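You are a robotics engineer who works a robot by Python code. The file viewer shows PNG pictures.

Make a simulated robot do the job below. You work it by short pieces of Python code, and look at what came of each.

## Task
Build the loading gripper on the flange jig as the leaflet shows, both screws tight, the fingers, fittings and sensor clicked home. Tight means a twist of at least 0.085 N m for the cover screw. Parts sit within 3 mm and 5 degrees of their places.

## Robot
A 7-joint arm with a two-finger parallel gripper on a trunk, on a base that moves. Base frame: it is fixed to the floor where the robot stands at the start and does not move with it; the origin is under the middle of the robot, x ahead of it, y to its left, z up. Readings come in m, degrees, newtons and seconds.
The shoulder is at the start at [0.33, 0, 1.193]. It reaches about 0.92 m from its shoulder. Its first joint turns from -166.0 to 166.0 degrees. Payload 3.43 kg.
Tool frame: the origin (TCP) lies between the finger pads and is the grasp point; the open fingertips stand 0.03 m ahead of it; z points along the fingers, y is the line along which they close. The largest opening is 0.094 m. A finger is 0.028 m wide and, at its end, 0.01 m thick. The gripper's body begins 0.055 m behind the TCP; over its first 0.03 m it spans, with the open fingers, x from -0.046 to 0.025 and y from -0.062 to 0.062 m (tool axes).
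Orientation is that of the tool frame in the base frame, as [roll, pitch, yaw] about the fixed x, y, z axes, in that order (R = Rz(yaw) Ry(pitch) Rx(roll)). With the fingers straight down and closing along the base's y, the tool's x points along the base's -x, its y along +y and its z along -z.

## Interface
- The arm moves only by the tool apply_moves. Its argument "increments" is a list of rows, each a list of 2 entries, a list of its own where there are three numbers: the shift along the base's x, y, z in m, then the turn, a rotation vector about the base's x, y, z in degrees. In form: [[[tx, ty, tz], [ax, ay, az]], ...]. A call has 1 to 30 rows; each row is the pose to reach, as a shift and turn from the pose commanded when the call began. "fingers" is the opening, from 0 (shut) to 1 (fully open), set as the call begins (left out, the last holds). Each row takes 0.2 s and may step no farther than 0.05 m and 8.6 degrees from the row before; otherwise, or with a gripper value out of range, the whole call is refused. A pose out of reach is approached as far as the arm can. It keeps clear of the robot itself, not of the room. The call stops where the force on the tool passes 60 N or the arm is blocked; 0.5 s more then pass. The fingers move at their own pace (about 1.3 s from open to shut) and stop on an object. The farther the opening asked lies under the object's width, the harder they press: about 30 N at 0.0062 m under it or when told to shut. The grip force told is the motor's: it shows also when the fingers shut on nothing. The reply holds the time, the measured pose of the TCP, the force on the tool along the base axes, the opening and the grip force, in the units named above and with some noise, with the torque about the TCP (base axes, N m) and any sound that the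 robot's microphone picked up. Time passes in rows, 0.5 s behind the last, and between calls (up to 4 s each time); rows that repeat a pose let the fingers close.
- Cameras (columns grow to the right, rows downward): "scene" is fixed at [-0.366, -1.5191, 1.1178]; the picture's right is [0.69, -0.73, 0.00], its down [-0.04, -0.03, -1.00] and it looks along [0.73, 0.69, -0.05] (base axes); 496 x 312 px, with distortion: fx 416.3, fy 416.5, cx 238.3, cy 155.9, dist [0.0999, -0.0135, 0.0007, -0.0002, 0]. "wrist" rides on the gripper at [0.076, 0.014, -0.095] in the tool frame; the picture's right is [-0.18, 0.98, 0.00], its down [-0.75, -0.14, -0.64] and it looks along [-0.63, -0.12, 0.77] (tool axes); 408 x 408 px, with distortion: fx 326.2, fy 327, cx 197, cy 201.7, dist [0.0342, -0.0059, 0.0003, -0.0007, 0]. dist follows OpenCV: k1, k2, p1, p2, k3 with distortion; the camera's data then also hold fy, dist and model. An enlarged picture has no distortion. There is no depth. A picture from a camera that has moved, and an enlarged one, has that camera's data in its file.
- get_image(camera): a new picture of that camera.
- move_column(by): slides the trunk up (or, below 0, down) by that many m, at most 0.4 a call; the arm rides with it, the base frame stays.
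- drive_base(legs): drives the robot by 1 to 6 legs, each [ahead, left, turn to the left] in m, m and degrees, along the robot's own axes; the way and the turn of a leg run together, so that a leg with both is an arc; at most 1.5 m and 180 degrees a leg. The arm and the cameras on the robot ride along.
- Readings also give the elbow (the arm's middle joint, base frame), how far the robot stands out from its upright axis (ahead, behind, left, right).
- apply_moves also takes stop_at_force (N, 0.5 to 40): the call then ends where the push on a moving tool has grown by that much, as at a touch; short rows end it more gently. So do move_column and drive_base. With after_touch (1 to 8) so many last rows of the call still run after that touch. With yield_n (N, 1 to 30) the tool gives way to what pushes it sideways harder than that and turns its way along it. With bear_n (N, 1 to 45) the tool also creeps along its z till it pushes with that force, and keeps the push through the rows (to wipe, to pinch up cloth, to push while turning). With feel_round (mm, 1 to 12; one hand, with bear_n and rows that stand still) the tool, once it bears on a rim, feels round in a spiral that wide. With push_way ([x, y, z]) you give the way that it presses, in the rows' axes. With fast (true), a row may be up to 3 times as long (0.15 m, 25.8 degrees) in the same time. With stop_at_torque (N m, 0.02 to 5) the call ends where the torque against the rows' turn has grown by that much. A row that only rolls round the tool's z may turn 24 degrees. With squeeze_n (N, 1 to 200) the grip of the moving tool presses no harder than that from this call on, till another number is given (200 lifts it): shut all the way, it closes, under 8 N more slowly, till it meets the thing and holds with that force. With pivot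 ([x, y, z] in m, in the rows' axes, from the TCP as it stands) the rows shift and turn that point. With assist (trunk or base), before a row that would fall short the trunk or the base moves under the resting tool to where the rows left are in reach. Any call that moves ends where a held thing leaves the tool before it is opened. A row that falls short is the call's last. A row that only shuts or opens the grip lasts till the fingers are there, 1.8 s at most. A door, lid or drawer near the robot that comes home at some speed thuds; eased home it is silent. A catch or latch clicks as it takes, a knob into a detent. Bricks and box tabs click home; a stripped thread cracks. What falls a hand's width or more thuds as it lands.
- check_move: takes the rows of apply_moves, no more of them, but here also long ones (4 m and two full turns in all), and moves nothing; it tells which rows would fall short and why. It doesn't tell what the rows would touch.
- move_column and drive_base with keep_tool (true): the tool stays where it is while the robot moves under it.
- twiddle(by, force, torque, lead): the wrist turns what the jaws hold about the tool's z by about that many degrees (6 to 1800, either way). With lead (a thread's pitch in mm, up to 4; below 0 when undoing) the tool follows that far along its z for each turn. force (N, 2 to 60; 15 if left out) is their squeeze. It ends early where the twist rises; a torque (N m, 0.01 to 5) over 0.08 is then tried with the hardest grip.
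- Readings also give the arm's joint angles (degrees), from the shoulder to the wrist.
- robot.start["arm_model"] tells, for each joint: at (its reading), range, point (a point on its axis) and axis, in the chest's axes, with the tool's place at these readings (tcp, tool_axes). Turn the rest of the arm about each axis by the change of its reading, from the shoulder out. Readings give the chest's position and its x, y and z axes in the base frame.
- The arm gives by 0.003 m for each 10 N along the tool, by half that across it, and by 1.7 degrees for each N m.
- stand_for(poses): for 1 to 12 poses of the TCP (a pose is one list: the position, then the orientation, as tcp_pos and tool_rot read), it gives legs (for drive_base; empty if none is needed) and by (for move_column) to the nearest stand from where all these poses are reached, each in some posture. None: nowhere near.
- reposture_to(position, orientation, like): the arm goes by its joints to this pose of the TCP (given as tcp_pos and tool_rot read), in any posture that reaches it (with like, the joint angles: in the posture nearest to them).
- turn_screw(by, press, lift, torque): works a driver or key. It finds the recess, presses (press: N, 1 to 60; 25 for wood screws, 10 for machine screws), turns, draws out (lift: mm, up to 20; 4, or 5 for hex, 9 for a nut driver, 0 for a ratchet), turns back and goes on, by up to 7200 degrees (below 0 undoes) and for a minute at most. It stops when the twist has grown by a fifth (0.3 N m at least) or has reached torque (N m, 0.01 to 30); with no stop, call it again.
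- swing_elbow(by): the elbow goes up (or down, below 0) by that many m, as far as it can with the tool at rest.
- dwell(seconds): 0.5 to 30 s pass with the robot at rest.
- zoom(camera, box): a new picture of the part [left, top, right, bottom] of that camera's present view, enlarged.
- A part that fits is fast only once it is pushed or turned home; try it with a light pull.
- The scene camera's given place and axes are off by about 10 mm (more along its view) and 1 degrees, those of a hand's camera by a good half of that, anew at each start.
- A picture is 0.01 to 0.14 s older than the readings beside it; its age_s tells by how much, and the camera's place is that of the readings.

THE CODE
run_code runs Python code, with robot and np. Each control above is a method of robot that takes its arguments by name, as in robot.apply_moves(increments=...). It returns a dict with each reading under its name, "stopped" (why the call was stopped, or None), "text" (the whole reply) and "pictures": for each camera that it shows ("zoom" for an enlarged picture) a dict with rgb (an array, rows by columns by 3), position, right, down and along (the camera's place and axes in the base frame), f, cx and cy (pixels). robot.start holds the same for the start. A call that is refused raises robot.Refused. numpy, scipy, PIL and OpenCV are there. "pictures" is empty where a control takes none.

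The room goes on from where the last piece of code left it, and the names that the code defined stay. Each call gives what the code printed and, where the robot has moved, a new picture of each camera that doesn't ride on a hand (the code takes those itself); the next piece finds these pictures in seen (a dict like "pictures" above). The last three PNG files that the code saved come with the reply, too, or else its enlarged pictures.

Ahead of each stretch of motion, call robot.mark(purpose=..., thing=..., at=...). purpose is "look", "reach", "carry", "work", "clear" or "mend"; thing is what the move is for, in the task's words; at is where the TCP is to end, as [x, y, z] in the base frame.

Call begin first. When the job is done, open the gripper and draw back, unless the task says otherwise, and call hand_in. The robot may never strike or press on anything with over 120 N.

Request:
begin()

```text
The code runs in /workdir/runs/start0.
time_s: 0.0
tcp_pos: [0.63, 0.1783, 1.2169]
tool_rot: [180.0, 0.0, 180.0]
force: [0.2, -1.2, 0.1]
ft_torque: [-0.01, 0.03, 0.01]
finger_gap: 0.0939
grip_force: 0.0
joint angles: [23.3, 99.9, -59.9, 109.2, -69.1, 114.2, -86.9]
elbow: [0.6735, -0.1152, 1.2749]
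trunk travel left (down, up): [-0.388, 0.222]
robot x, y, heading: [-0.0032, -0.0026, -0.2]
stands out: [0.769, 0.45, 0.29, 0.29]
chest position: [0.3303, -0.0003, 1.1931]
chest axes: [[1.0, 0.0, -0.0002], [0.0, 1.0, 0.0], [0.0002, 0.0, 1.0]]
at 0 s; pictures: scene
```

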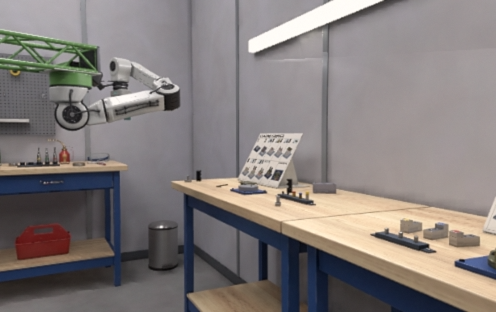

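```python
import numpy as np, cv2
from PIL import Image
print({k:(v if k not in('pictures',) else list(v)) for k,v in robot.start.items()})
def save(p,name,scale=1):
    im=Image.fromarray(p['rgb'])
    if scale!=1: im=im.resize((int(im.width*scale),int(im.height*scale)),Image.LANCZOS)
    im.save(name)
r=robot.get_image(camera='wrist'); w0=r['pictures']['wrist']; save(w0,'w0.png',2)
print({k:v for k,v in w0.items() if k!='rgb'})
z=robot.zoom(camera='scene',box=[165,120,345,233]); p=z['pictures']['zoom']; print(p['rgb'].shape); save(p,'z1.png')
z=robot.zoom(camera='scene',box=[235,128,315,192]); p=z['pictures']['zoom']; print(p['rgb'].shape); save(p,'z2.png')
```

```text
{'stopped': None, 'text': 'time_s: 0.0\ntcp_pos: [0.63, 0.1783, 1.2169]\ntool_rot: [180.0, 0.0, 180.0]\nforce: [0.2, -1.2, 0.1]\nft_torque: [-0.01, 0.03, 0.01]\nfinger_gap: 0.0939\ngrip_force: 0.0\njoint angles: [23.3, 99.9, -59.9, 109.2, -69.1, 114.2, -86.9]\nelbow: [0.6735, -0.1152, 1.2749]\ntrunk travel left (down, up): [-0.388, 0.222]\nrobot x, y, heading: [-0.0032, -0.0026, -0.2]\nstands out: [0.769, 0.45, 0.29, 0.29]\nchest position: [0.3303, -0.0003, 1.1931]\nchest axes: [[1.0, 0.0, -0.0002], [0.0, 1.0, 0.0], [0.0002, 0.0, 1.0]]', 'time_s': 0.0, 'tcp_pos': [0.63, 0.1783, 1.2169], 'tool_rot': [180.0, 0.0, 180.0], 'force': [0.2, -1.2, 0.1], 'ft_torque': [-0.01, 0.03, 0.01], 'finger_gap': 0.0939, 'grip_force': 0.0, 'joint angles': [23.3, 99.9, -59.9, 109.2, -69.1, 114.2, -86.9], 'elbow': [0.6735, -0.1152, 1.2749], 'trunk travel left (down, up)': [-0.388, 0.222], 'robot x, y, heading': [-0.0032, -0.0026, -0.2], 'stands out': [0.769, 0.45, 0.29, 0.29], 'chest position': [0.3303, -0.0003, 1.1931], 'chest axes': [[1.0, 0.0, -0.0002], [0.0, 1.0, 0.0], [0.0002, 0.0, 1.0]], 'pictures': ['scene', 'wrist'],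 'arm_model': {'at': [23.31, 99.9, -59.86, 109.2, -69.11, 114.23, -86.94], 'range': [[-164.0, 164.0], [-66.0, 124.0], [-147.0, 147.0], [2.0, 147.0], [-164.0, 164.0], [-115.0, 115.0], [-172.0, 172.0]], 'point': [[-0.0003, 0.0, 0.1003], [-0.0002, 0.0, 0.0003], [0.1004, -0.0434, 0.0194], [0.3453, -0.1136, 0.0827], [0.3754, -0.0213, 0.1381], [0.2998, 0.1789, 0.2299], [0.2998, 0.1789, 0.1599]], 'axis': [[0.0002, 0.0, -1.0], [-0.3957, -0.9184, -0.0001], [0.9047, -0.3898, 0.172], [-0.3353, -0.4023, 0.8519], [-0.0493, 0.9105, 0.4106], [-0.9985, -0.054, 0.0], [0.0, 0.0003, -1.0]], 'slides': [False, False, False, False, False, False, False], 'tcp': [0.2998, 0.1789, 0.0249], 'tool_axes': [[-1.0, -0.0007, 0.0], [-0.0007, 1.0, 0.0003], [0.0, 0.0003, -1.0]]}}
{'position': array([0.5542, 0.1926, 1.3112]), 'right': array([1.834e-01, 9.830e-01, 2.000e-04]), 'down': array([ 0.7535, -0.1408,  0.6422]), 'along': array([ 0.6313, -0.1176, -0.7666]), 'f': 326.2, 'cx': 197.0, 'cy': 201.7, 'fy': 327.0, 'dist': array([ 0.0342, -0.0059,  0.0003, -0.0007,  0.    ]), 'model': 'radial', 'age_s': 0.045}
(312, 496, 3)
(312, 496, 3)
at 0 s; pictures: w0.png, z1.png, z2.png
```

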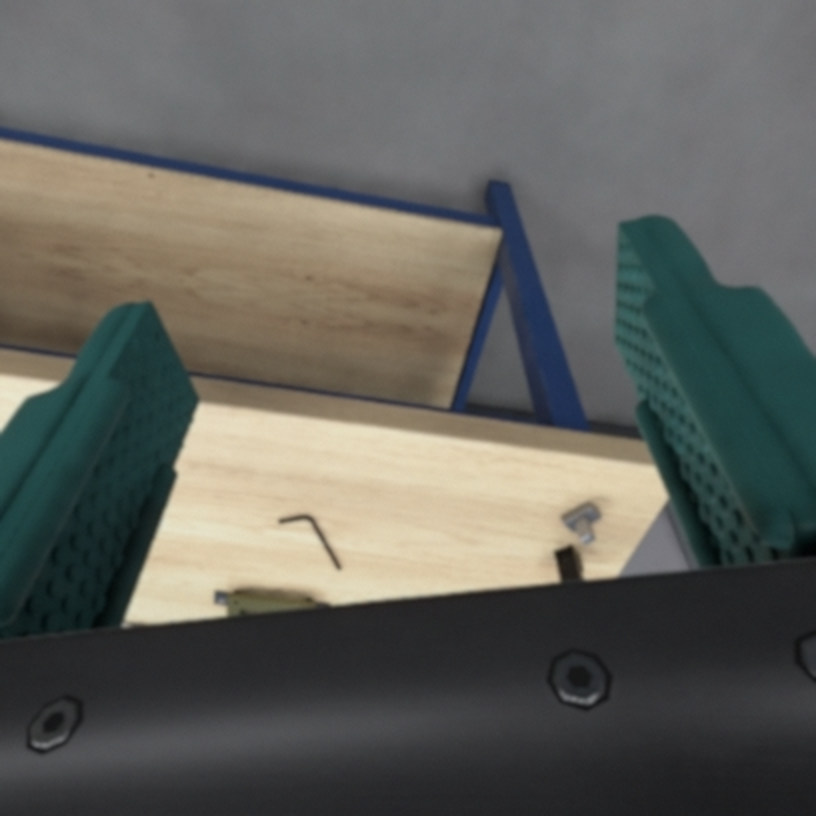

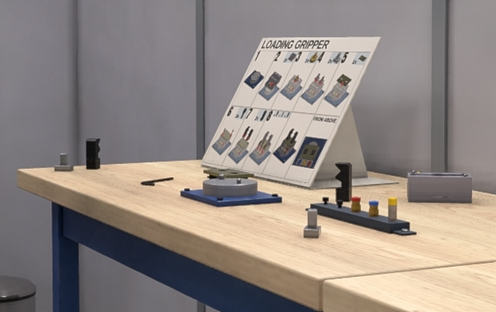

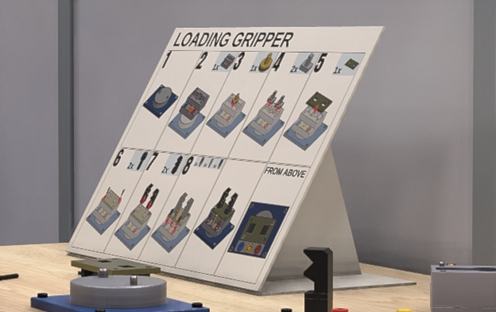

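```python
def zoom(cam,box,name,scale=2):
    z=robot.zoom(camera=cam,box=box); p=z['pictures']['zoom']; save(p,name,scale); return p
a=zoom('scene',[250,135,298,165],'z1.png')
b=zoom('scene',[238,155,290,188],'z2.png')
c=zoom('scene',[222,172,282,210],'z3.png')
print({k:v for k,v in c.items() if k!='rgb'})
```

```text
{'position': array([-0.366 , -1.5191,  1.1178]), 'right': array([ 0.6875, -0.7262,  0.    ]), 'down': array([-0.0355, -0.0336, -0.9988]), 'along': array([ 0.7253,  0.6867, -0.0488]), 'f': 3425.5, 'cx': 135.4, 'cy': -132.4, 'age_s': 0.028}
at 0 s; pictures: z1.png, z2.png, z3.png
```

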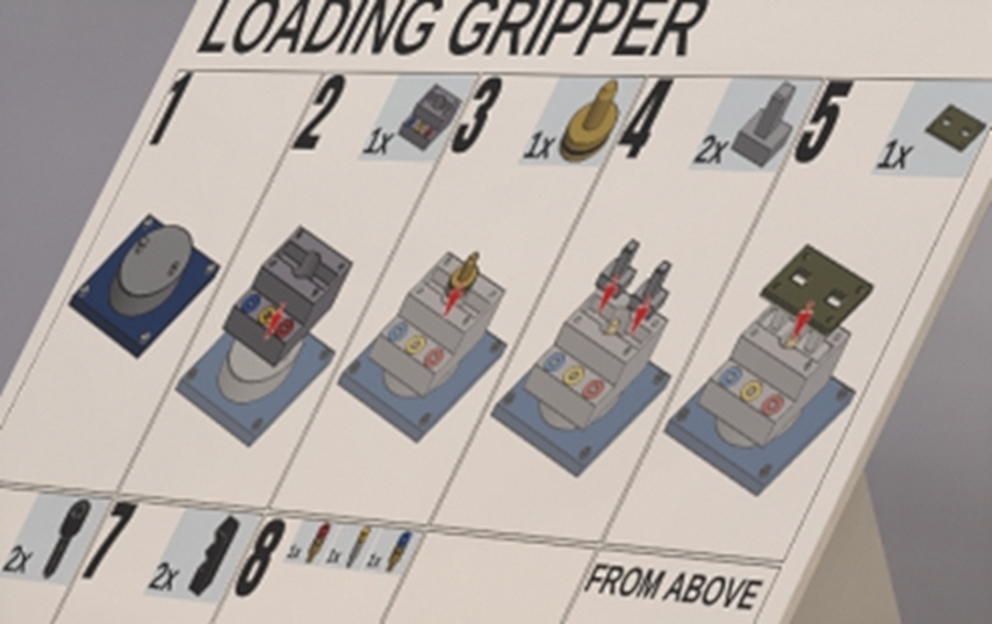

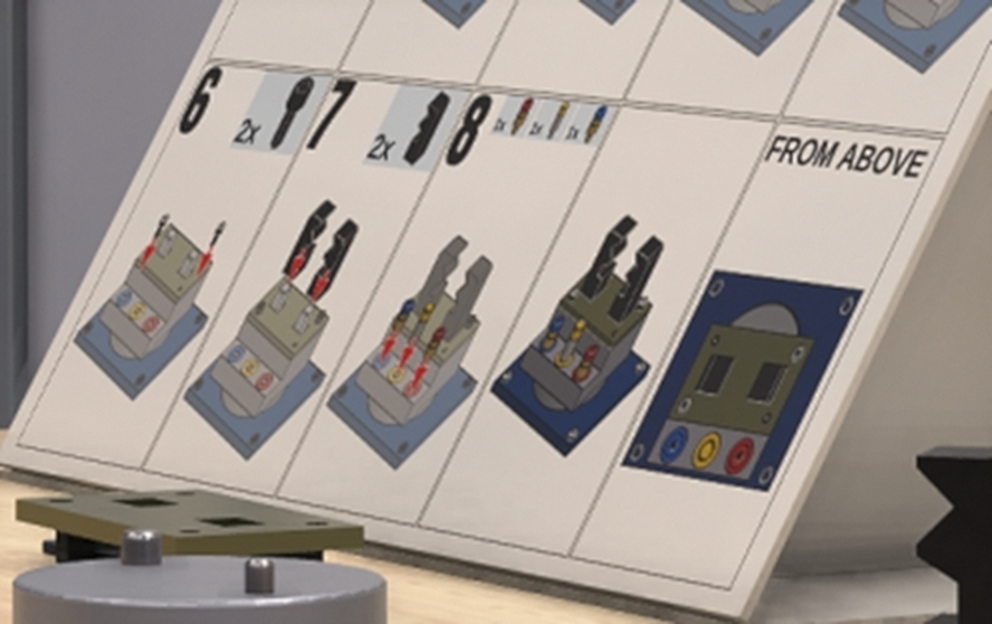

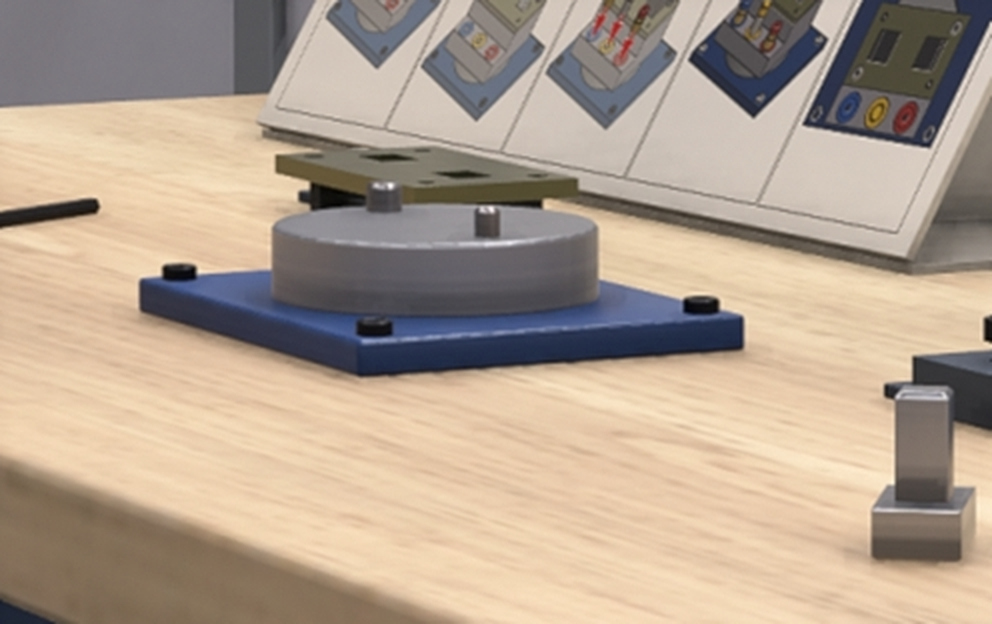

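```python
a=zoom('scene',[270,172,342,217],'z1.png')
b=zoom('scene',[168,160,232,200],'z2.png')
c=zoom('scene',[356,190,496,290],'z3.png')
```

```text
at 0 s; pictures: z1.png, z2.png, z3.png
```

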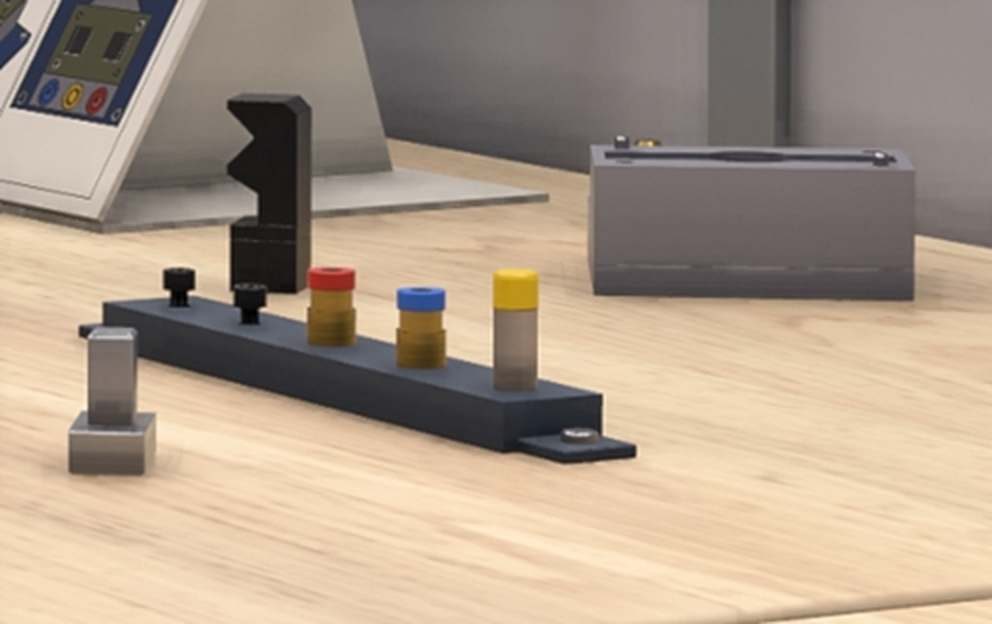

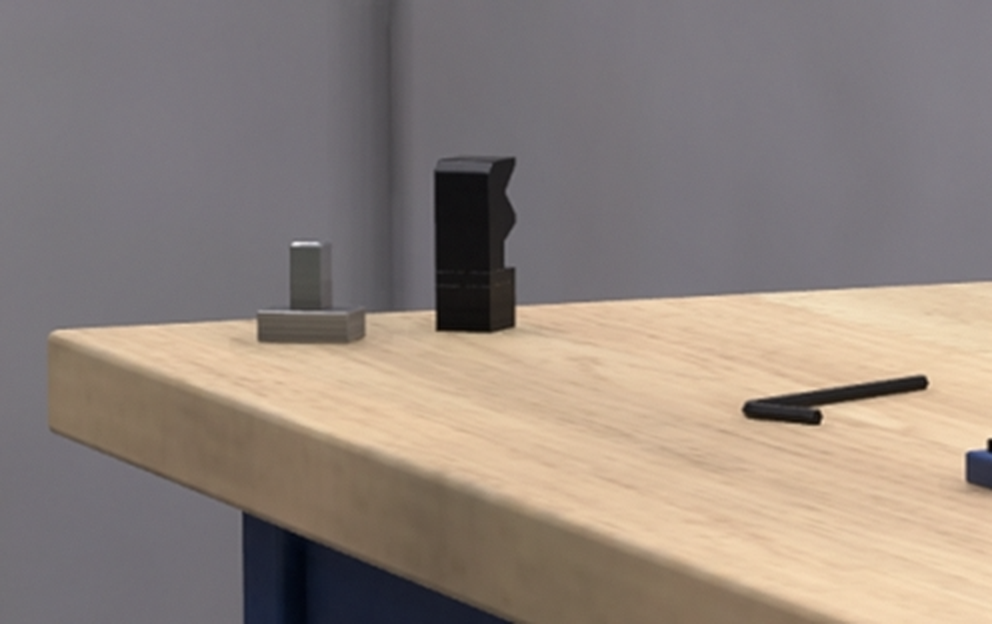

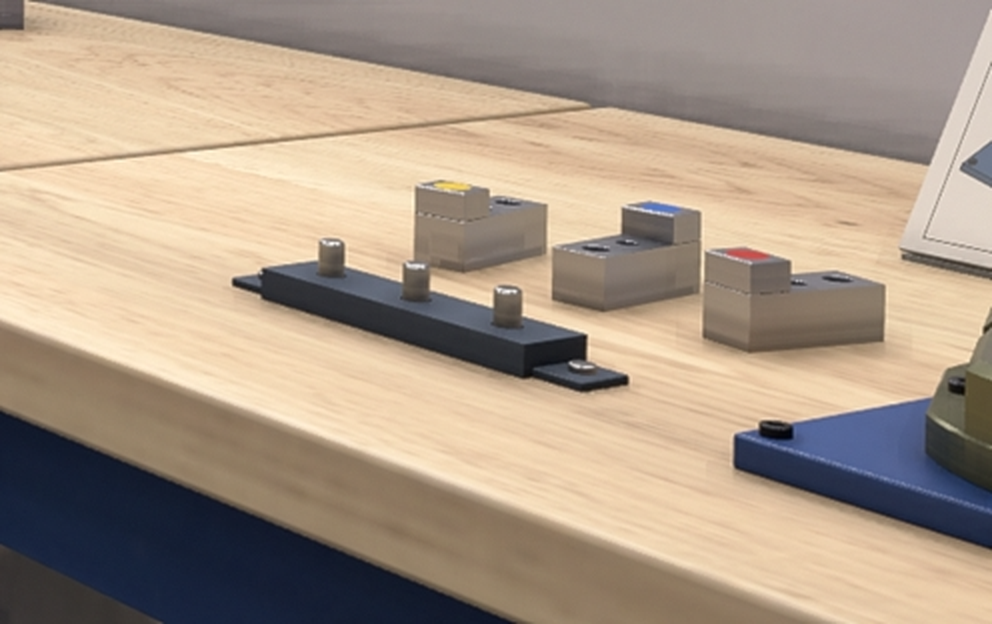

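```python
from scipy.spatial.transform import Rotation as Rot
def ray(p,u,v):
    f=p['f']; fy=p.get('fy',f)
    if 'dist' in p and p['dist'] is not None:
        K=np.array([[f,0,p['cx']],[0,fy,p['cy']],[0,0,1.]])
        x,y=cv2.undistortPoints(np.array([[[u,v]]],float),K,np.array(p['dist'],float))[0,0]
    else: x,y=(u-p['cx'])/f,(v-p['cy'])/fy
    d=np.array(p['along'])+x*np.array(p['right'])+y*np.array(p['down'])
    return np.array(p['position'],float),d/np.linalg.norm(d)
def onz(p,u,v,z):
    o,d=ray(p,u,v); return o+d*(z-o[2])/d[2]
def tri(rays):
    A=np.zeros((3,3));b=np.zeros(3)
    for o,d in rays:
        M=np.eye(3)-np.outer(d,d);A+=M;b+=M@o
    x=np.linalg.solve(A,b)
    return x,[round(float(np.linalg.norm(np.cross(x-o,d))),4) for o,d in rays]
def proj(p,X):
    X=np.atleast_2d(np.array(X,float))-np.array(p['position'])
    z=X@np.array(p['along']);x=X@np.array(p['right'])/z;y=X@np.array(p['down'])/z
    if 'dist' in p and p['dist'] is not None:
        k1,k2,p1,p2,k3=p['dist'];r2=x*x+y*y;s=1+k1*r2+k2*r2**2+k3*r2**3
        x,y=x*s+2*p1*x*y+p2*(r2+2*x*x),y*s+p1*(r2+2*y*y)+2*p2*x*y
    return np.c_[p['f']*x+p['cx'],p.get('fy',p['f'])*y+p['cy']]
np.set_printoptions(precision=4,suppress=True)
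sA,sB=a,b
print('key elbow',tri([ray(w0,155,258.5),ray(b,747/2,408/2)]))
print('key long end',tri([ray(w0,339/2,568/2),ray(b,926/2,382/2)]))
print('key short end',tri([ray(w0,280/2,521/2),ray(b,820/2,417/2)]))
print('jaw top',tri([ray(w0,587/2,537/2),ray(b,310/2,244/2)]))
wz=zoom('wrist',[90,230,320,320],'z1.png')
wz2=zoom('wrist',[255,235,325,305],'z2.png')
print(wz['rgb'].shape)
```

```text
key elbow (array([1.0738, 0.0027, 0.8577]), [0.0062, 0.0062])
key long end (array([1.1664, 0.0122, 0.8575]), [0.0058, 0.0058])
key short end (array([ 1.0744, -0.0308,  0.8575]), [0.0062, 0.0062])
jaw top (array([1.124 , 0.2861, 0.8881]), [0.0078, 0.0078])
(408, 408, 3)
at 0 s; pictures: z1.png, z2.png
```

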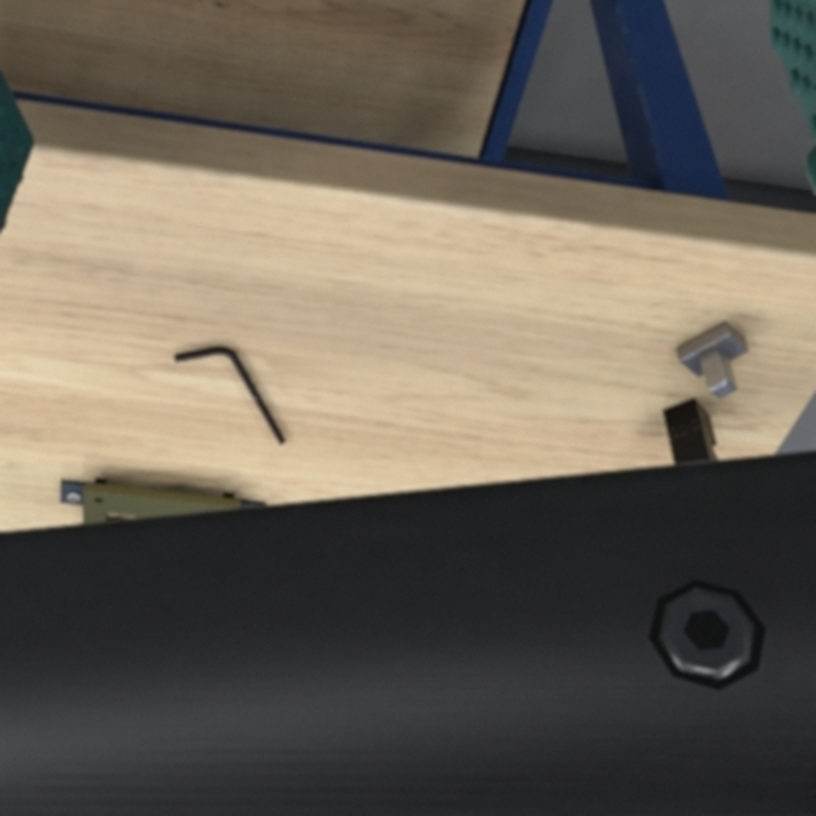

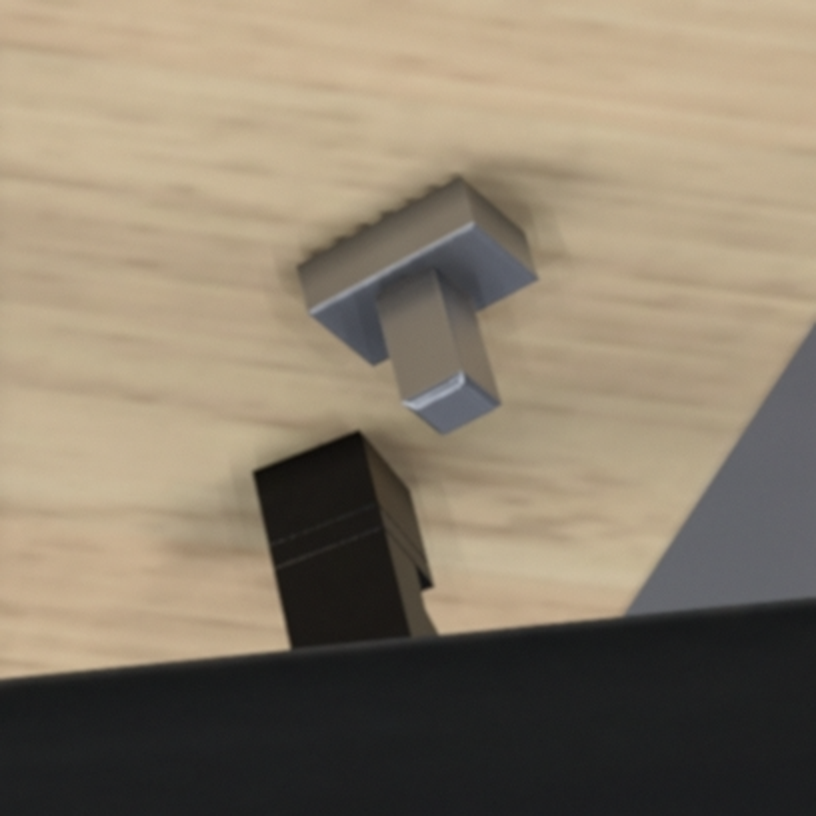

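```python
sC=zoom('scene',[222,172,282,210],'z3.png')
for zt in (0.85,0.86):
  print('z',zt)
  print('key elbow',onz(sB,747/2,412/2,zt),onz(w0,155,258.5,zt))
  print('jawA',onz(sB,315/2,340/2,zt),onz(wz2,410/2,255/2,zt))
  print('fingerA',onz(sB,480/2,328/2,zt),onz(wz2,330/2,485/2,zt))
  print('jig corners',onz(sC,141/2,312/2,zt),onz(sC,360/2,376/2,zt),onz(sC,744/2,349/2,zt))
  print('jawB',onz(sA,112/2,470/2,zt))
  print('fingerB',onz(sA,270/2,291/2,zt))
  print('body',onz(sA,595/2,294/2,zt),onz(sA,914/2,299/2,zt))
  print('rack',onz(sA,505/2,451/2,zt),onz(sA,105/2,345/2,zt))
  print('leaflet',onz(sC,262/2,138/2,zt),onz(sC,908/2,272/2,zt), onz(sA,548/2,200/2,zt))
  print('table edge',onz(w0,100,201,zt),onz(w0,300,229,zt))
```

```text
z 0.85
key elbow [1.1392 0.0658 0.85  ] [1.0739 0.0038 0.85  ]
jawA [1.1802 0.3424 0.85  ] [1.1215 0.2895 0.85  ]
fingerA [1.2496 0.3287 0.85  ] [1.1876 0.2739 0.85  ]
jig corners [ 1.0633 -0.1132  0.85  ] [ 1.0103 -0.2498  0.85  ] [ 1.1244 -0.2922  0.85  ]
jawB [ 0.8847 -0.5437  0.85  ]
fingerB [ 1.205  -0.3608  0.85  ]
body [ 1.2741 -0.4444  0.85  ] [ 1.337  -0.5285  0.85  ]
rack [ 0.9856 -0.6042  0.85  ] [ 1.0687 -0.3972  0.85  ]
leaflet [1.433  0.1886 0.85  ] [ 1.2916 -0.2197  0.85  ] [ 1.482  -0.2868  0.85  ]
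table edge [ 0.8997 -0.0527  0.85  ] [1.0404 0.3091 0.85  ]
z 0.86
key elbow [1.083  0.0066 0.86  ] [1.0626 0.0079 0.86  ]
jawA [1.1224 0.2729 0.86  ] [1.1092 0.2874 0.86  ]
fingerA [1.1893 0.2597 0.86  ] [1.1739 0.2722 0.86  ]
jig corners [ 1.01   -0.1657  0.86  ] [ 0.9589 -0.2972  0.86  ] [ 1.0687 -0.338   0.86  ]
jawB [ 0.838  -0.5801  0.86  ]
fingerB [ 1.1463 -0.404   0.86  ]
body [ 1.2128 -0.4846  0.86  ] [ 1.2734 -0.5655  0.86  ]
rack [ 0.9351 -0.6384  0.86  ] [ 1.0151 -0.4391  0.86  ]
leaflet [1.3659 0.1248 0.86  ] [ 1.2297 -0.2682  0.86  ] [ 1.4129 -0.3328  0.86  ]
table edge [ 0.8922 -0.0474  0.86  ] [1.0298 0.3066 0.86  ]
at 0 s; pictures: z3.png
```

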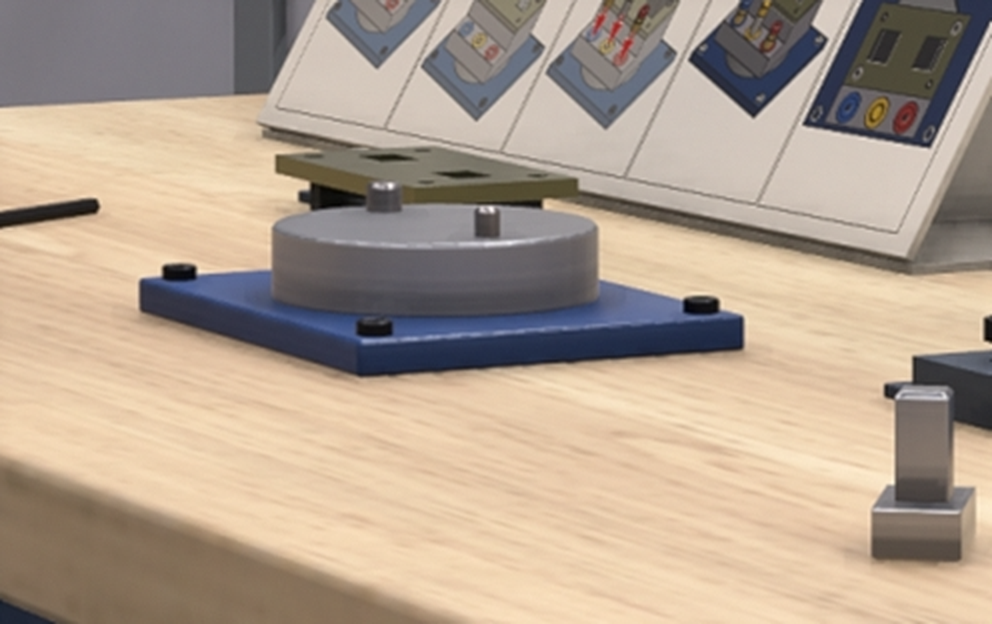

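```python
a=zoom('scene',[0,20,200,146],'z1.png')
th=np.radians(-21.3); U=np.array([np.cos(th),np.sin(th),0]); V=np.array([-np.sin(th),np.cos(th),0])
def uv(u,v,z): return u*U+v*V+np.array([0,0,z])
pts={'jig':(1.06,0.143),'jawA':(0.93,0.67),'fingA':(1.0,0.68),'jawB':(0.99,-0.236),'body':(1.35,-0.04),'piston':(1.42,0.0),'rack':(1.1,-0.25),'cover':(1.14,0.36)}
poses=[list(uv(*p,0.90))+[180,0,180-21.3] for p in pts.values()]+[list(uv(1.06,0.143,1.05))+[180,0,180-21.3]]
poses=[[float(x) for x in p] for p in poses]
r=robot.stand_for(poses=poses); print(r['text'])
```

```text
legs: [[0.525, -0.15, 0.0]]
by: 0.0
at 0 s; pictures: scene, z1.png
```

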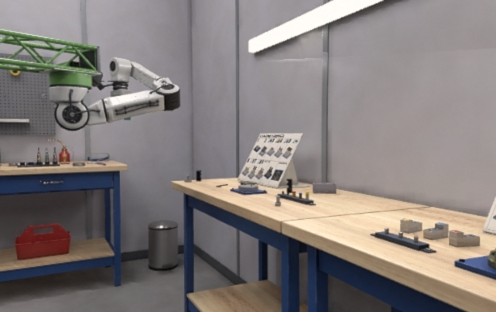

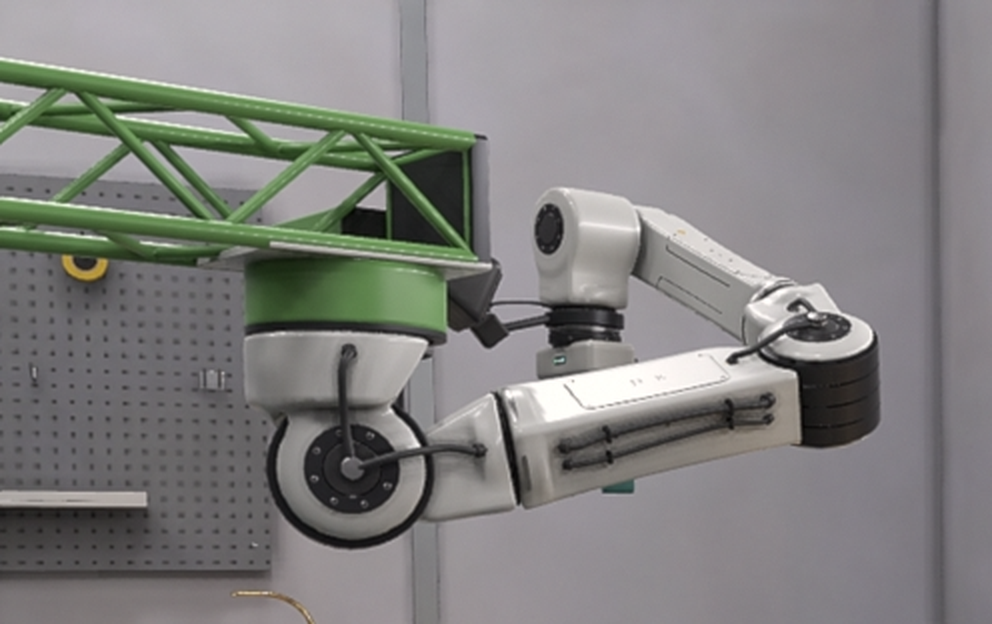

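```python
import pickle
LOG=[]   # every wrist picture with its readings
def shot(name=None,box=None,scale=2):
    r=robot.get_image(camera='wrist') if box is None else robot.zoom(camera='wrist',box=[float(x) for x in box])
    p=r['pictures']['wrist' if box is None else 'zoom']
    p['tcp']=r.get('tcp_pos'); p['rot']=r.get('tool_rot'); p['id']=len(LOG); LOG.append(p)
    if name: save(p,name,scale)
    return p
def leg_to(x,y,h,cur):
    x0,y0,h0=cur; dh=np.radians(h-h0); a=np.radians(h0)+dh/2
    d=np.array([x-x0,y-y0]); s=np.sinc(dh/2/np.pi)
    return [float((d[0]*np.cos(a)+d[1]*np.sin(a))/s),float((-d[0]*np.sin(a)+d[1]*np.cos(a))/s),float(h-h0)]
P=uv(0.27,0.07,0)
leg=leg_to(P[0],P[1],-21.3,(0,0,0)); print(leg)
T=uv(0.27+0.63,0.07+0.178,1.217)
robot.mark(purpose='reach',thing='gripper body',at=[float(x) for x in T])
r=robot.drive_base(legs=[leg]); print(r['text'])
w1=shot('w1.png')
print({k:v for k,v in w1.items() if k!='rgb'})
```

```text
[0.27989470127765587, 0.019005016689579626, -21.3]
time_s: 3.0
tcp_pos: [0.9269, -0.0968, 1.2163]
tool_rot: [180.0, 0.0, 158.7]
force: [-0.2, 0.4, -0.1]
ft_torque: [-0.03, 0.01, -0.03]
finger_gap: 0.0939
grip_force: 0.1
joint angles: [23.3, 99.9, -59.9, 109.2, -69.1, 114.2, -86.9]
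elbow: [0.8623, -0.3851, 1.2746]
trunk travel left (down, up): [-0.388, 0.222]
robot x, y, heading: [0.2785, -0.0334, -21.3]
stands out: [0.769, 0.45, 0.305, 0.318]
chest position: [0.5827, -0.154, 1.1925]
chest axes: [[0.9311, -0.3647, -0.0003], [0.3647, 0.9311, 0.0], [0.0003, -0.0001, 1.0]]
{'position': array([ 0.8613, -0.0564,  1.3103]), 'right': array([0.5288, 0.8487, 0.0011]), 'down': array([ 0.6506, -0.4062,  0.6416]), 'along': array([ 0.545 , -0.3386, -0.767 ]), 'f': 326.2, 'cx': 197.0, 'cy': 201.7, 'fy': 327.0, 'dist': array([ 0.0342, -0.0059,  0.0003, -0.0007,  0.    ]), 'model': 'radial', 'age_s': 0.025, 'tcp': None, 'rot': None, 'id': 0}
at 3 s; pictures: scene, w1.png
```

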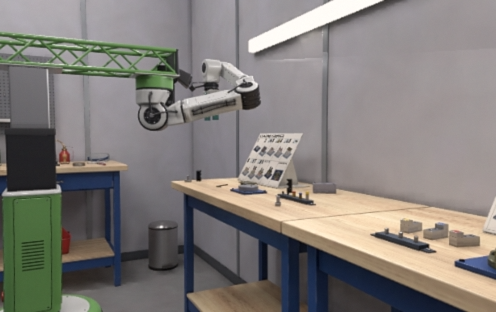

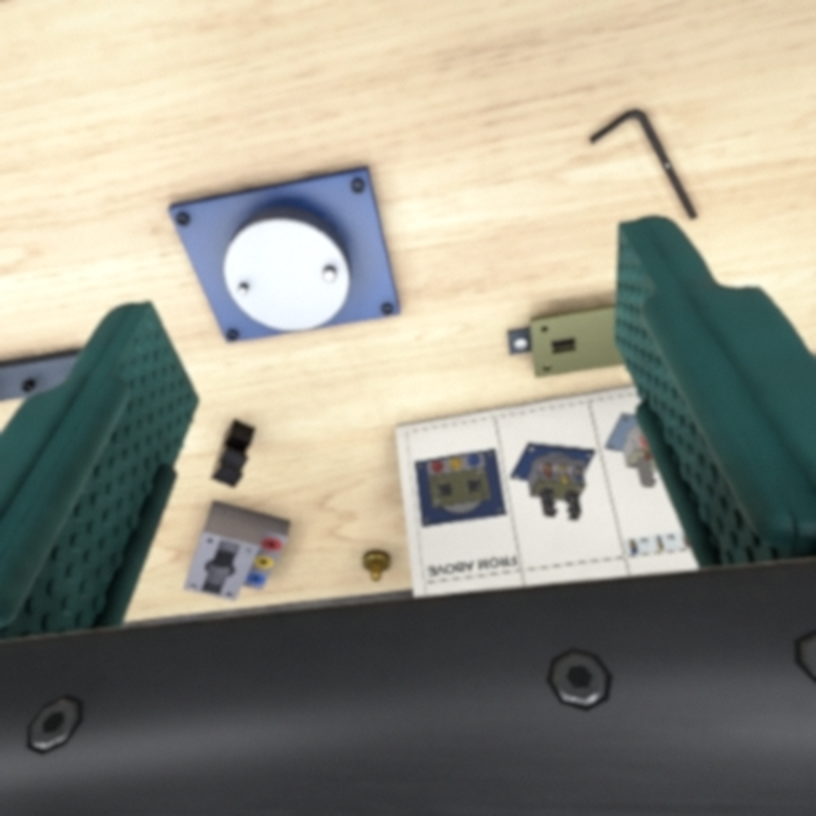

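```python
j1=shot('z1.png',[80,65,205,190])
b1=shot('z2.png',[85,240,155,310])
l1=shot(None,[200,205,305,310]); Image.fromarray(l1['rgb'][::-1,::-1]).resize((1020,1020),Image.LANCZOS).save('z3.png')
r=robot.get_image(camera='wrist'); print(r.keys(), r['text'])
```

```text
dict_keys(['stopped', 'text', 'taken', 'pictures']) taken
at 3 s; pictures: z1.png, z2.png, z3.png
```

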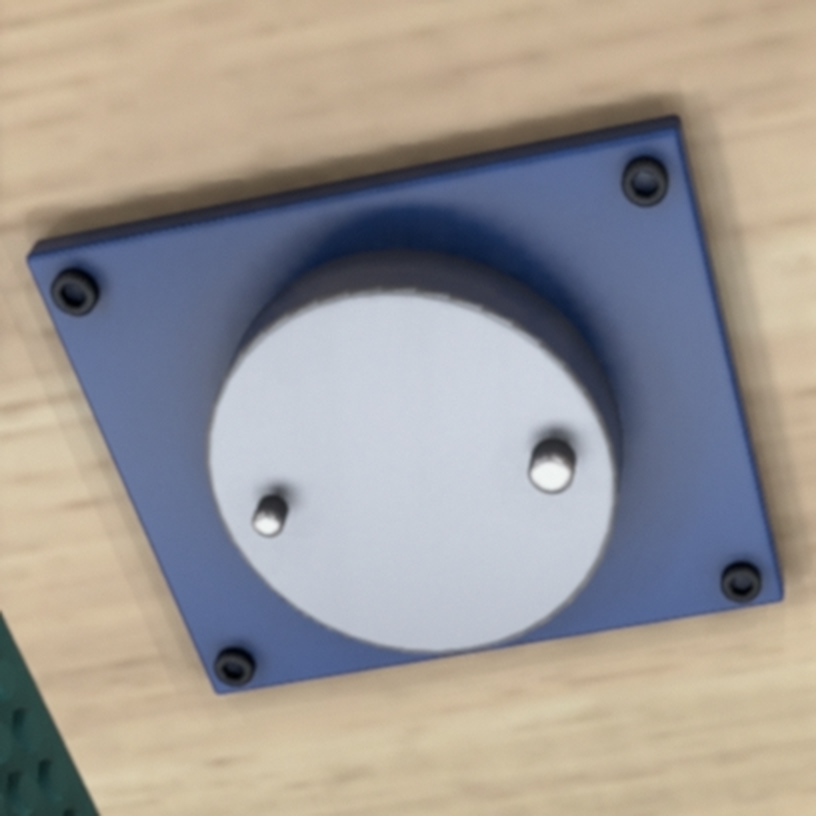

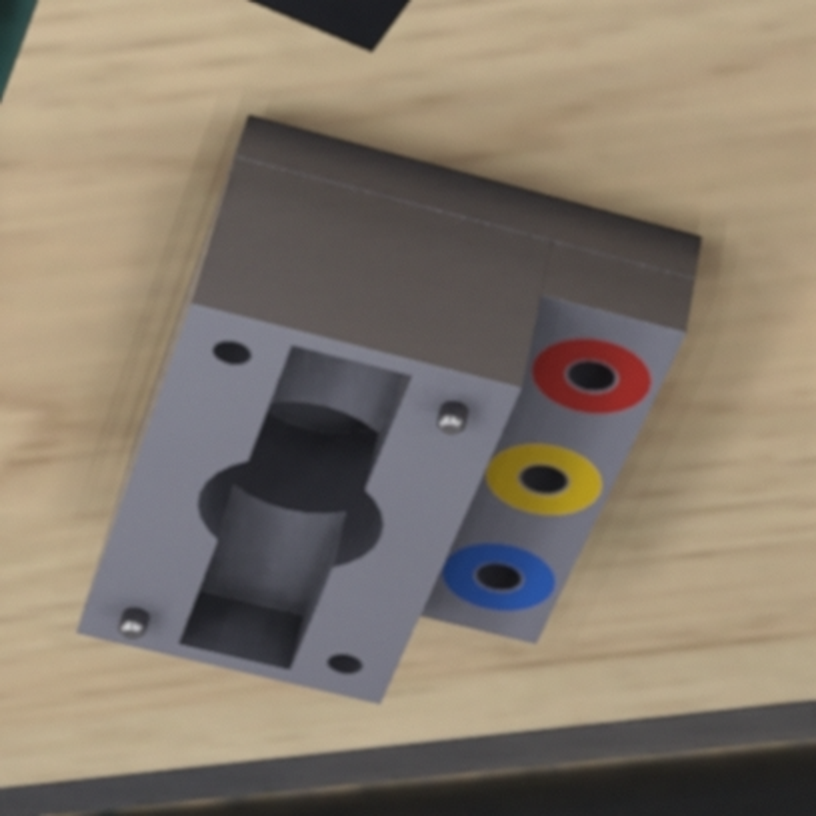

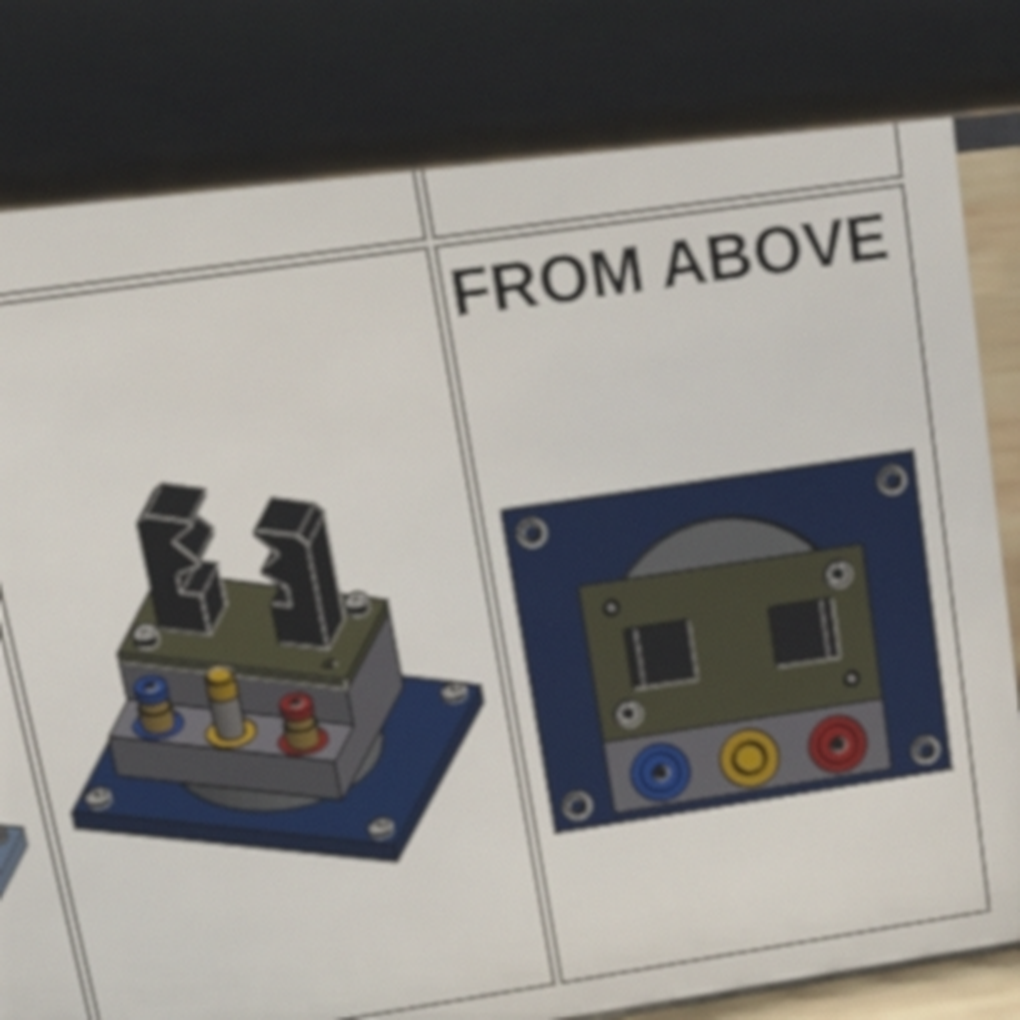

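```python
s1=zoom('scene',[252,143,264,153],'z1.png')
k1=shot('z2.png',[285,45,360,120])
c1=shot('z3.png',[245,135,320,210])
print('key elbow',tri([ray(w0,155,258.5),ray(w1,637/2,113/2)]))
print('key long',tri([ray(w0,339/2,568/2),ray(w1,694/2,216/2)]))
print('key short',tri([ray(w0,280/2,521/2),ray(w1,591/2,140/2)]))
def touv(X): return np.array([X@U,X@V,X[2]])
for n,(a_,b_) in dict(bigpin=((551,470),(385,184)),smallpin=((267,523),(487,208)),c1=((28,259),(360,345)),c2=((679,126),(141,279)),c3=((217,694),(744,317))).items():
    X,e=tri([ray(j1,a_[0]/2,a_[1]/2),ray(sC,b_[0]/2,b_[1]/2)]); print(n,X,touv(X),e)
```

```text
key elbow (array([1.0546, 0.0095, 0.866 ]), [0.0013, 0.0013])
key long (array([1.1414, 0.0203, 0.8691]), [0.0006, 0.0006])
key short (array([ 1.0538, -0.0219,  0.8674]), [0.0008, 0.0008])
bigpin [ 1.0383 -0.2231  0.8942] [1.0484 0.1693 0.8942] [0.0087, 0.0087]
smallpin [ 1.0145 -0.2838  0.8946] [1.0483 0.1041 0.8946] [0.0078, 0.0078]
c1 [ 0.9462 -0.2997  0.8663] [0.9904 0.0645 0.8663] [0.0076, 0.0076]
c2 [ 0.9986 -0.1643  0.8669] [0.9901 0.2097 0.8669] [0.0096, 0.0096]
c3 [ 1.0554 -0.3416  0.8661] [1.1074 0.0651 0.8661] [0.0072, 0.0072]
at 3 s; pictures: z1.png, z2.png, z3.png
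```

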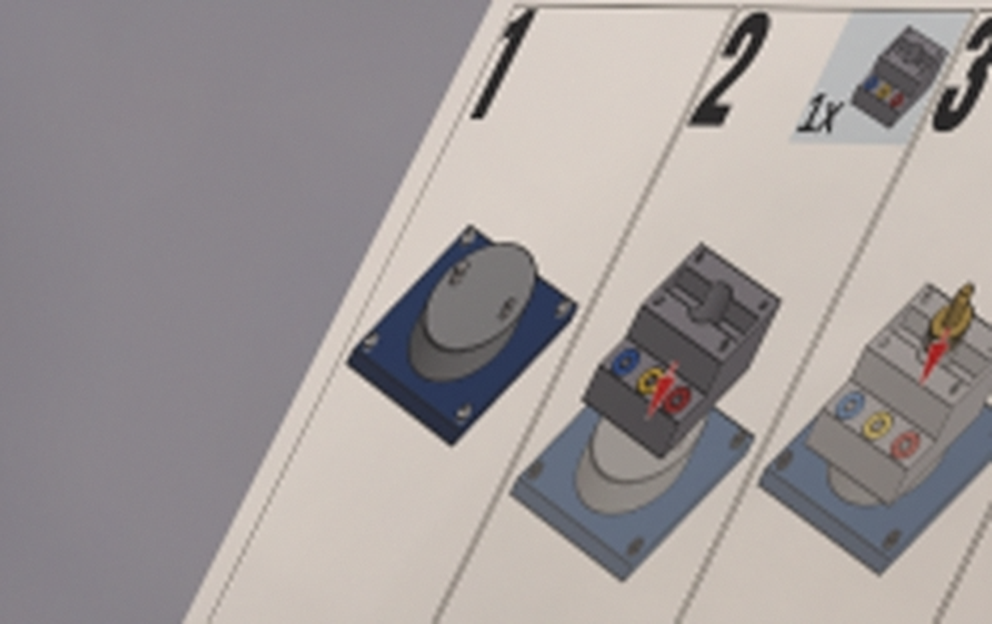

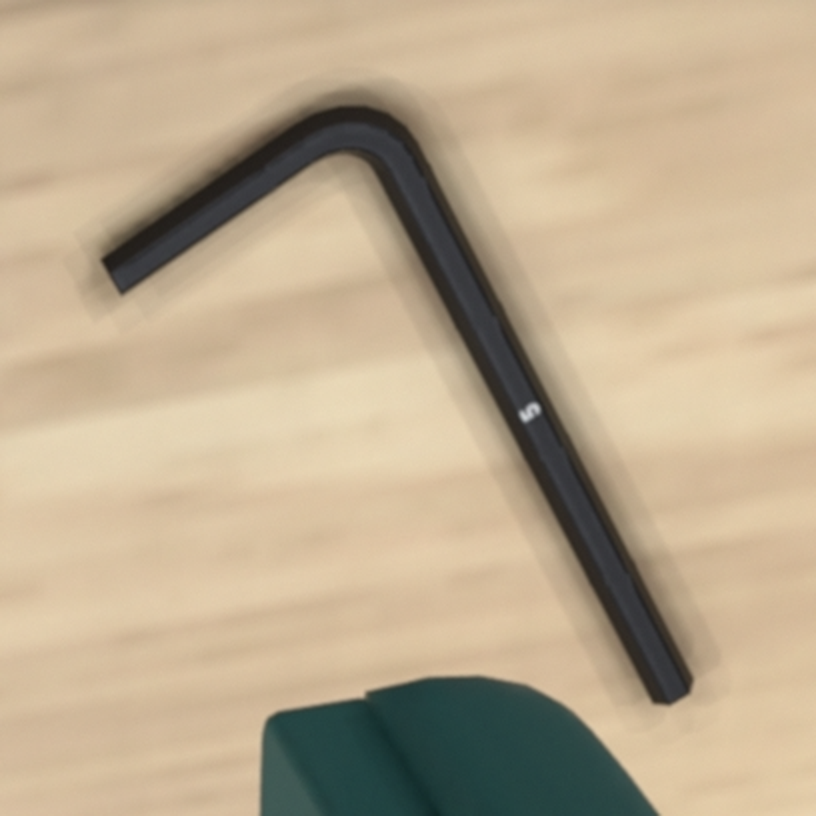

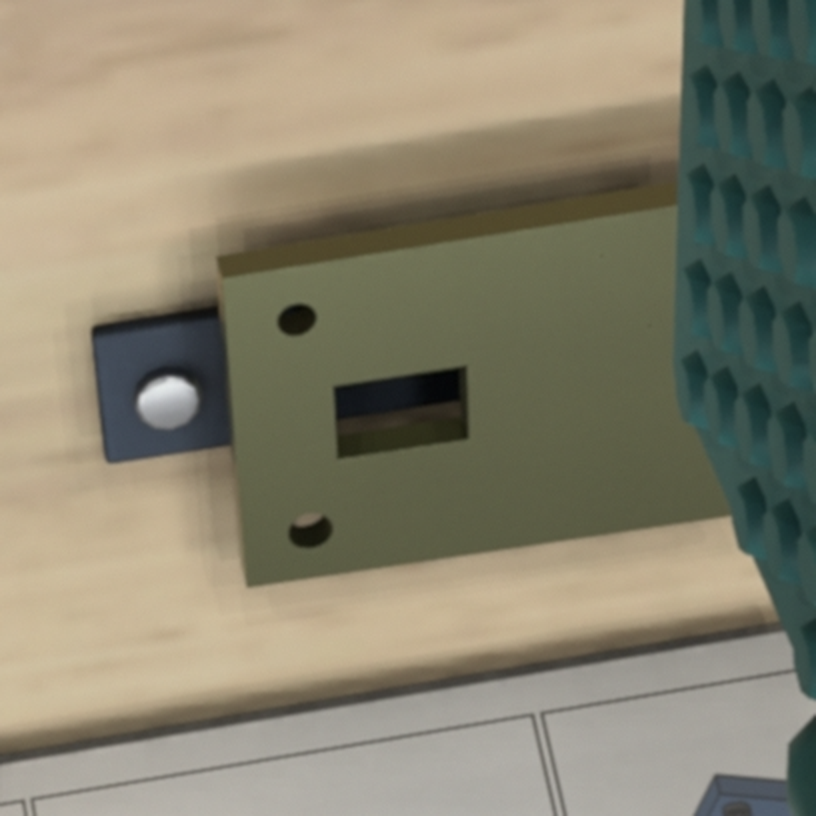

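```python
zt=0.862
def P2(p,u,v,z): return touv(onz(p,u/2,v/2,z))
print('body bottom',P2(b1,249,116,zt),P2(b1,701,238,zt))
for h in (0.04,0.044):
  print('top',h,[P2(b1,*q,zt+h) for q in [(192,302),(519,385),(381,703),(77,632)]])
  print('holes/pins',[P2(b1,*q,zt+h) for q in [(231,352),(344,663),(453,410),(135,616)]])
print('ledge',[P2(b1,*q,zt+0.024) for q in [(541,295),(686,331),(538,643),(591,376),(543,479),(498,577)]])
print('piston',P2(w1,376,556,zt)); print('fingerB',P2(w1,242,428,zt))
print('cover',[P2(c1,*q,zt+0.02) for q in [(222,277),(247,586),(297,319),(310,529),(334,386),(467,366),(468,438),(338,458)]])
print('leaflet',P2(w1,397,425,zt),P2(w1,640,387,zt))
print('wall edge',P2(w1,150,620,zt),P2(w1,400,590,zt))
p1=shot('z1.png',[165,260,215,310])
f1=shot('z2.png',[92,200,147,255])
r1=shot('z3.png',[0,160,60,220])
```

```text
body bottom [ 1.2827 -0.0127  0.862 ] [1.3288 0.0554 0.862 ]
top 0.04 [array([ 1.2837, -0.0142,  0.902 ]), array([1.3149, 0.0324, 0.902 ]), array([ 1.4004, -0.0224,  0.902 ]), array([ 1.3686, -0.0692,  0.902 ])]
holes/pins [array([ 1.2973, -0.0125,  0.902 ]), array([ 1.3869, -0.0248,  0.902 ]), array([1.3193, 0.0191, 0.902 ]), array([ 1.3659, -0.0569,  0.902 ])]
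top 0.044 [array([ 1.2791, -0.0115,  0.906 ]), array([1.31  , 0.0346, 0.906 ]), array([ 1.3947, -0.0196,  0.906 ]), array([ 1.3632, -0.066 ,  0.906 ])]
holes/pins [array([ 1.2927, -0.0099,  0.906 ]), array([ 1.3814, -0.022 ,  0.906 ]), array([1.3144, 0.0215, 0.906 ]), array([ 1.3605, -0.0538,  0.906 ])]
ledge [array([1.3111, 0.035 , 0.886 ]), array([1.3252, 0.0568, 0.886 ]), array([1.4096, 0.0025, 0.886 ]), array([1.3341, 0.0367, 0.886 ]), array([1.361 , 0.0192, 0.886 ]), array([1.388 , 0.0017, 0.886 ])]
piston [1.4045 0.1314 0.862 ]
fingerB [1.1946 0.0484 0.862 ]
cover [array([1.1133, 0.3138, 0.882 ]), array([1.1697, 0.3147, 0.882 ]), array([1.1224, 0.324 , 0.882 ]), array([1.1606, 0.3245, 0.882 ]), array([1.1351, 0.3288, 0.882 ]), array([1.1351, 0.3479, 0.882 ]), array([1.1481, 0.3479, 0.882 ]), array([1.1482, 0.329 , 0.882 ])]
leaflet [1.2176 0.1896 0.862 ] [1.2131 0.4065 0.862 ]
wall edge [ 1.475  -0.1651  0.862 ] [1.4725 0.1461 0.862 ]
at 3 s; pictures: z1.png, z2.png, z3.png
```

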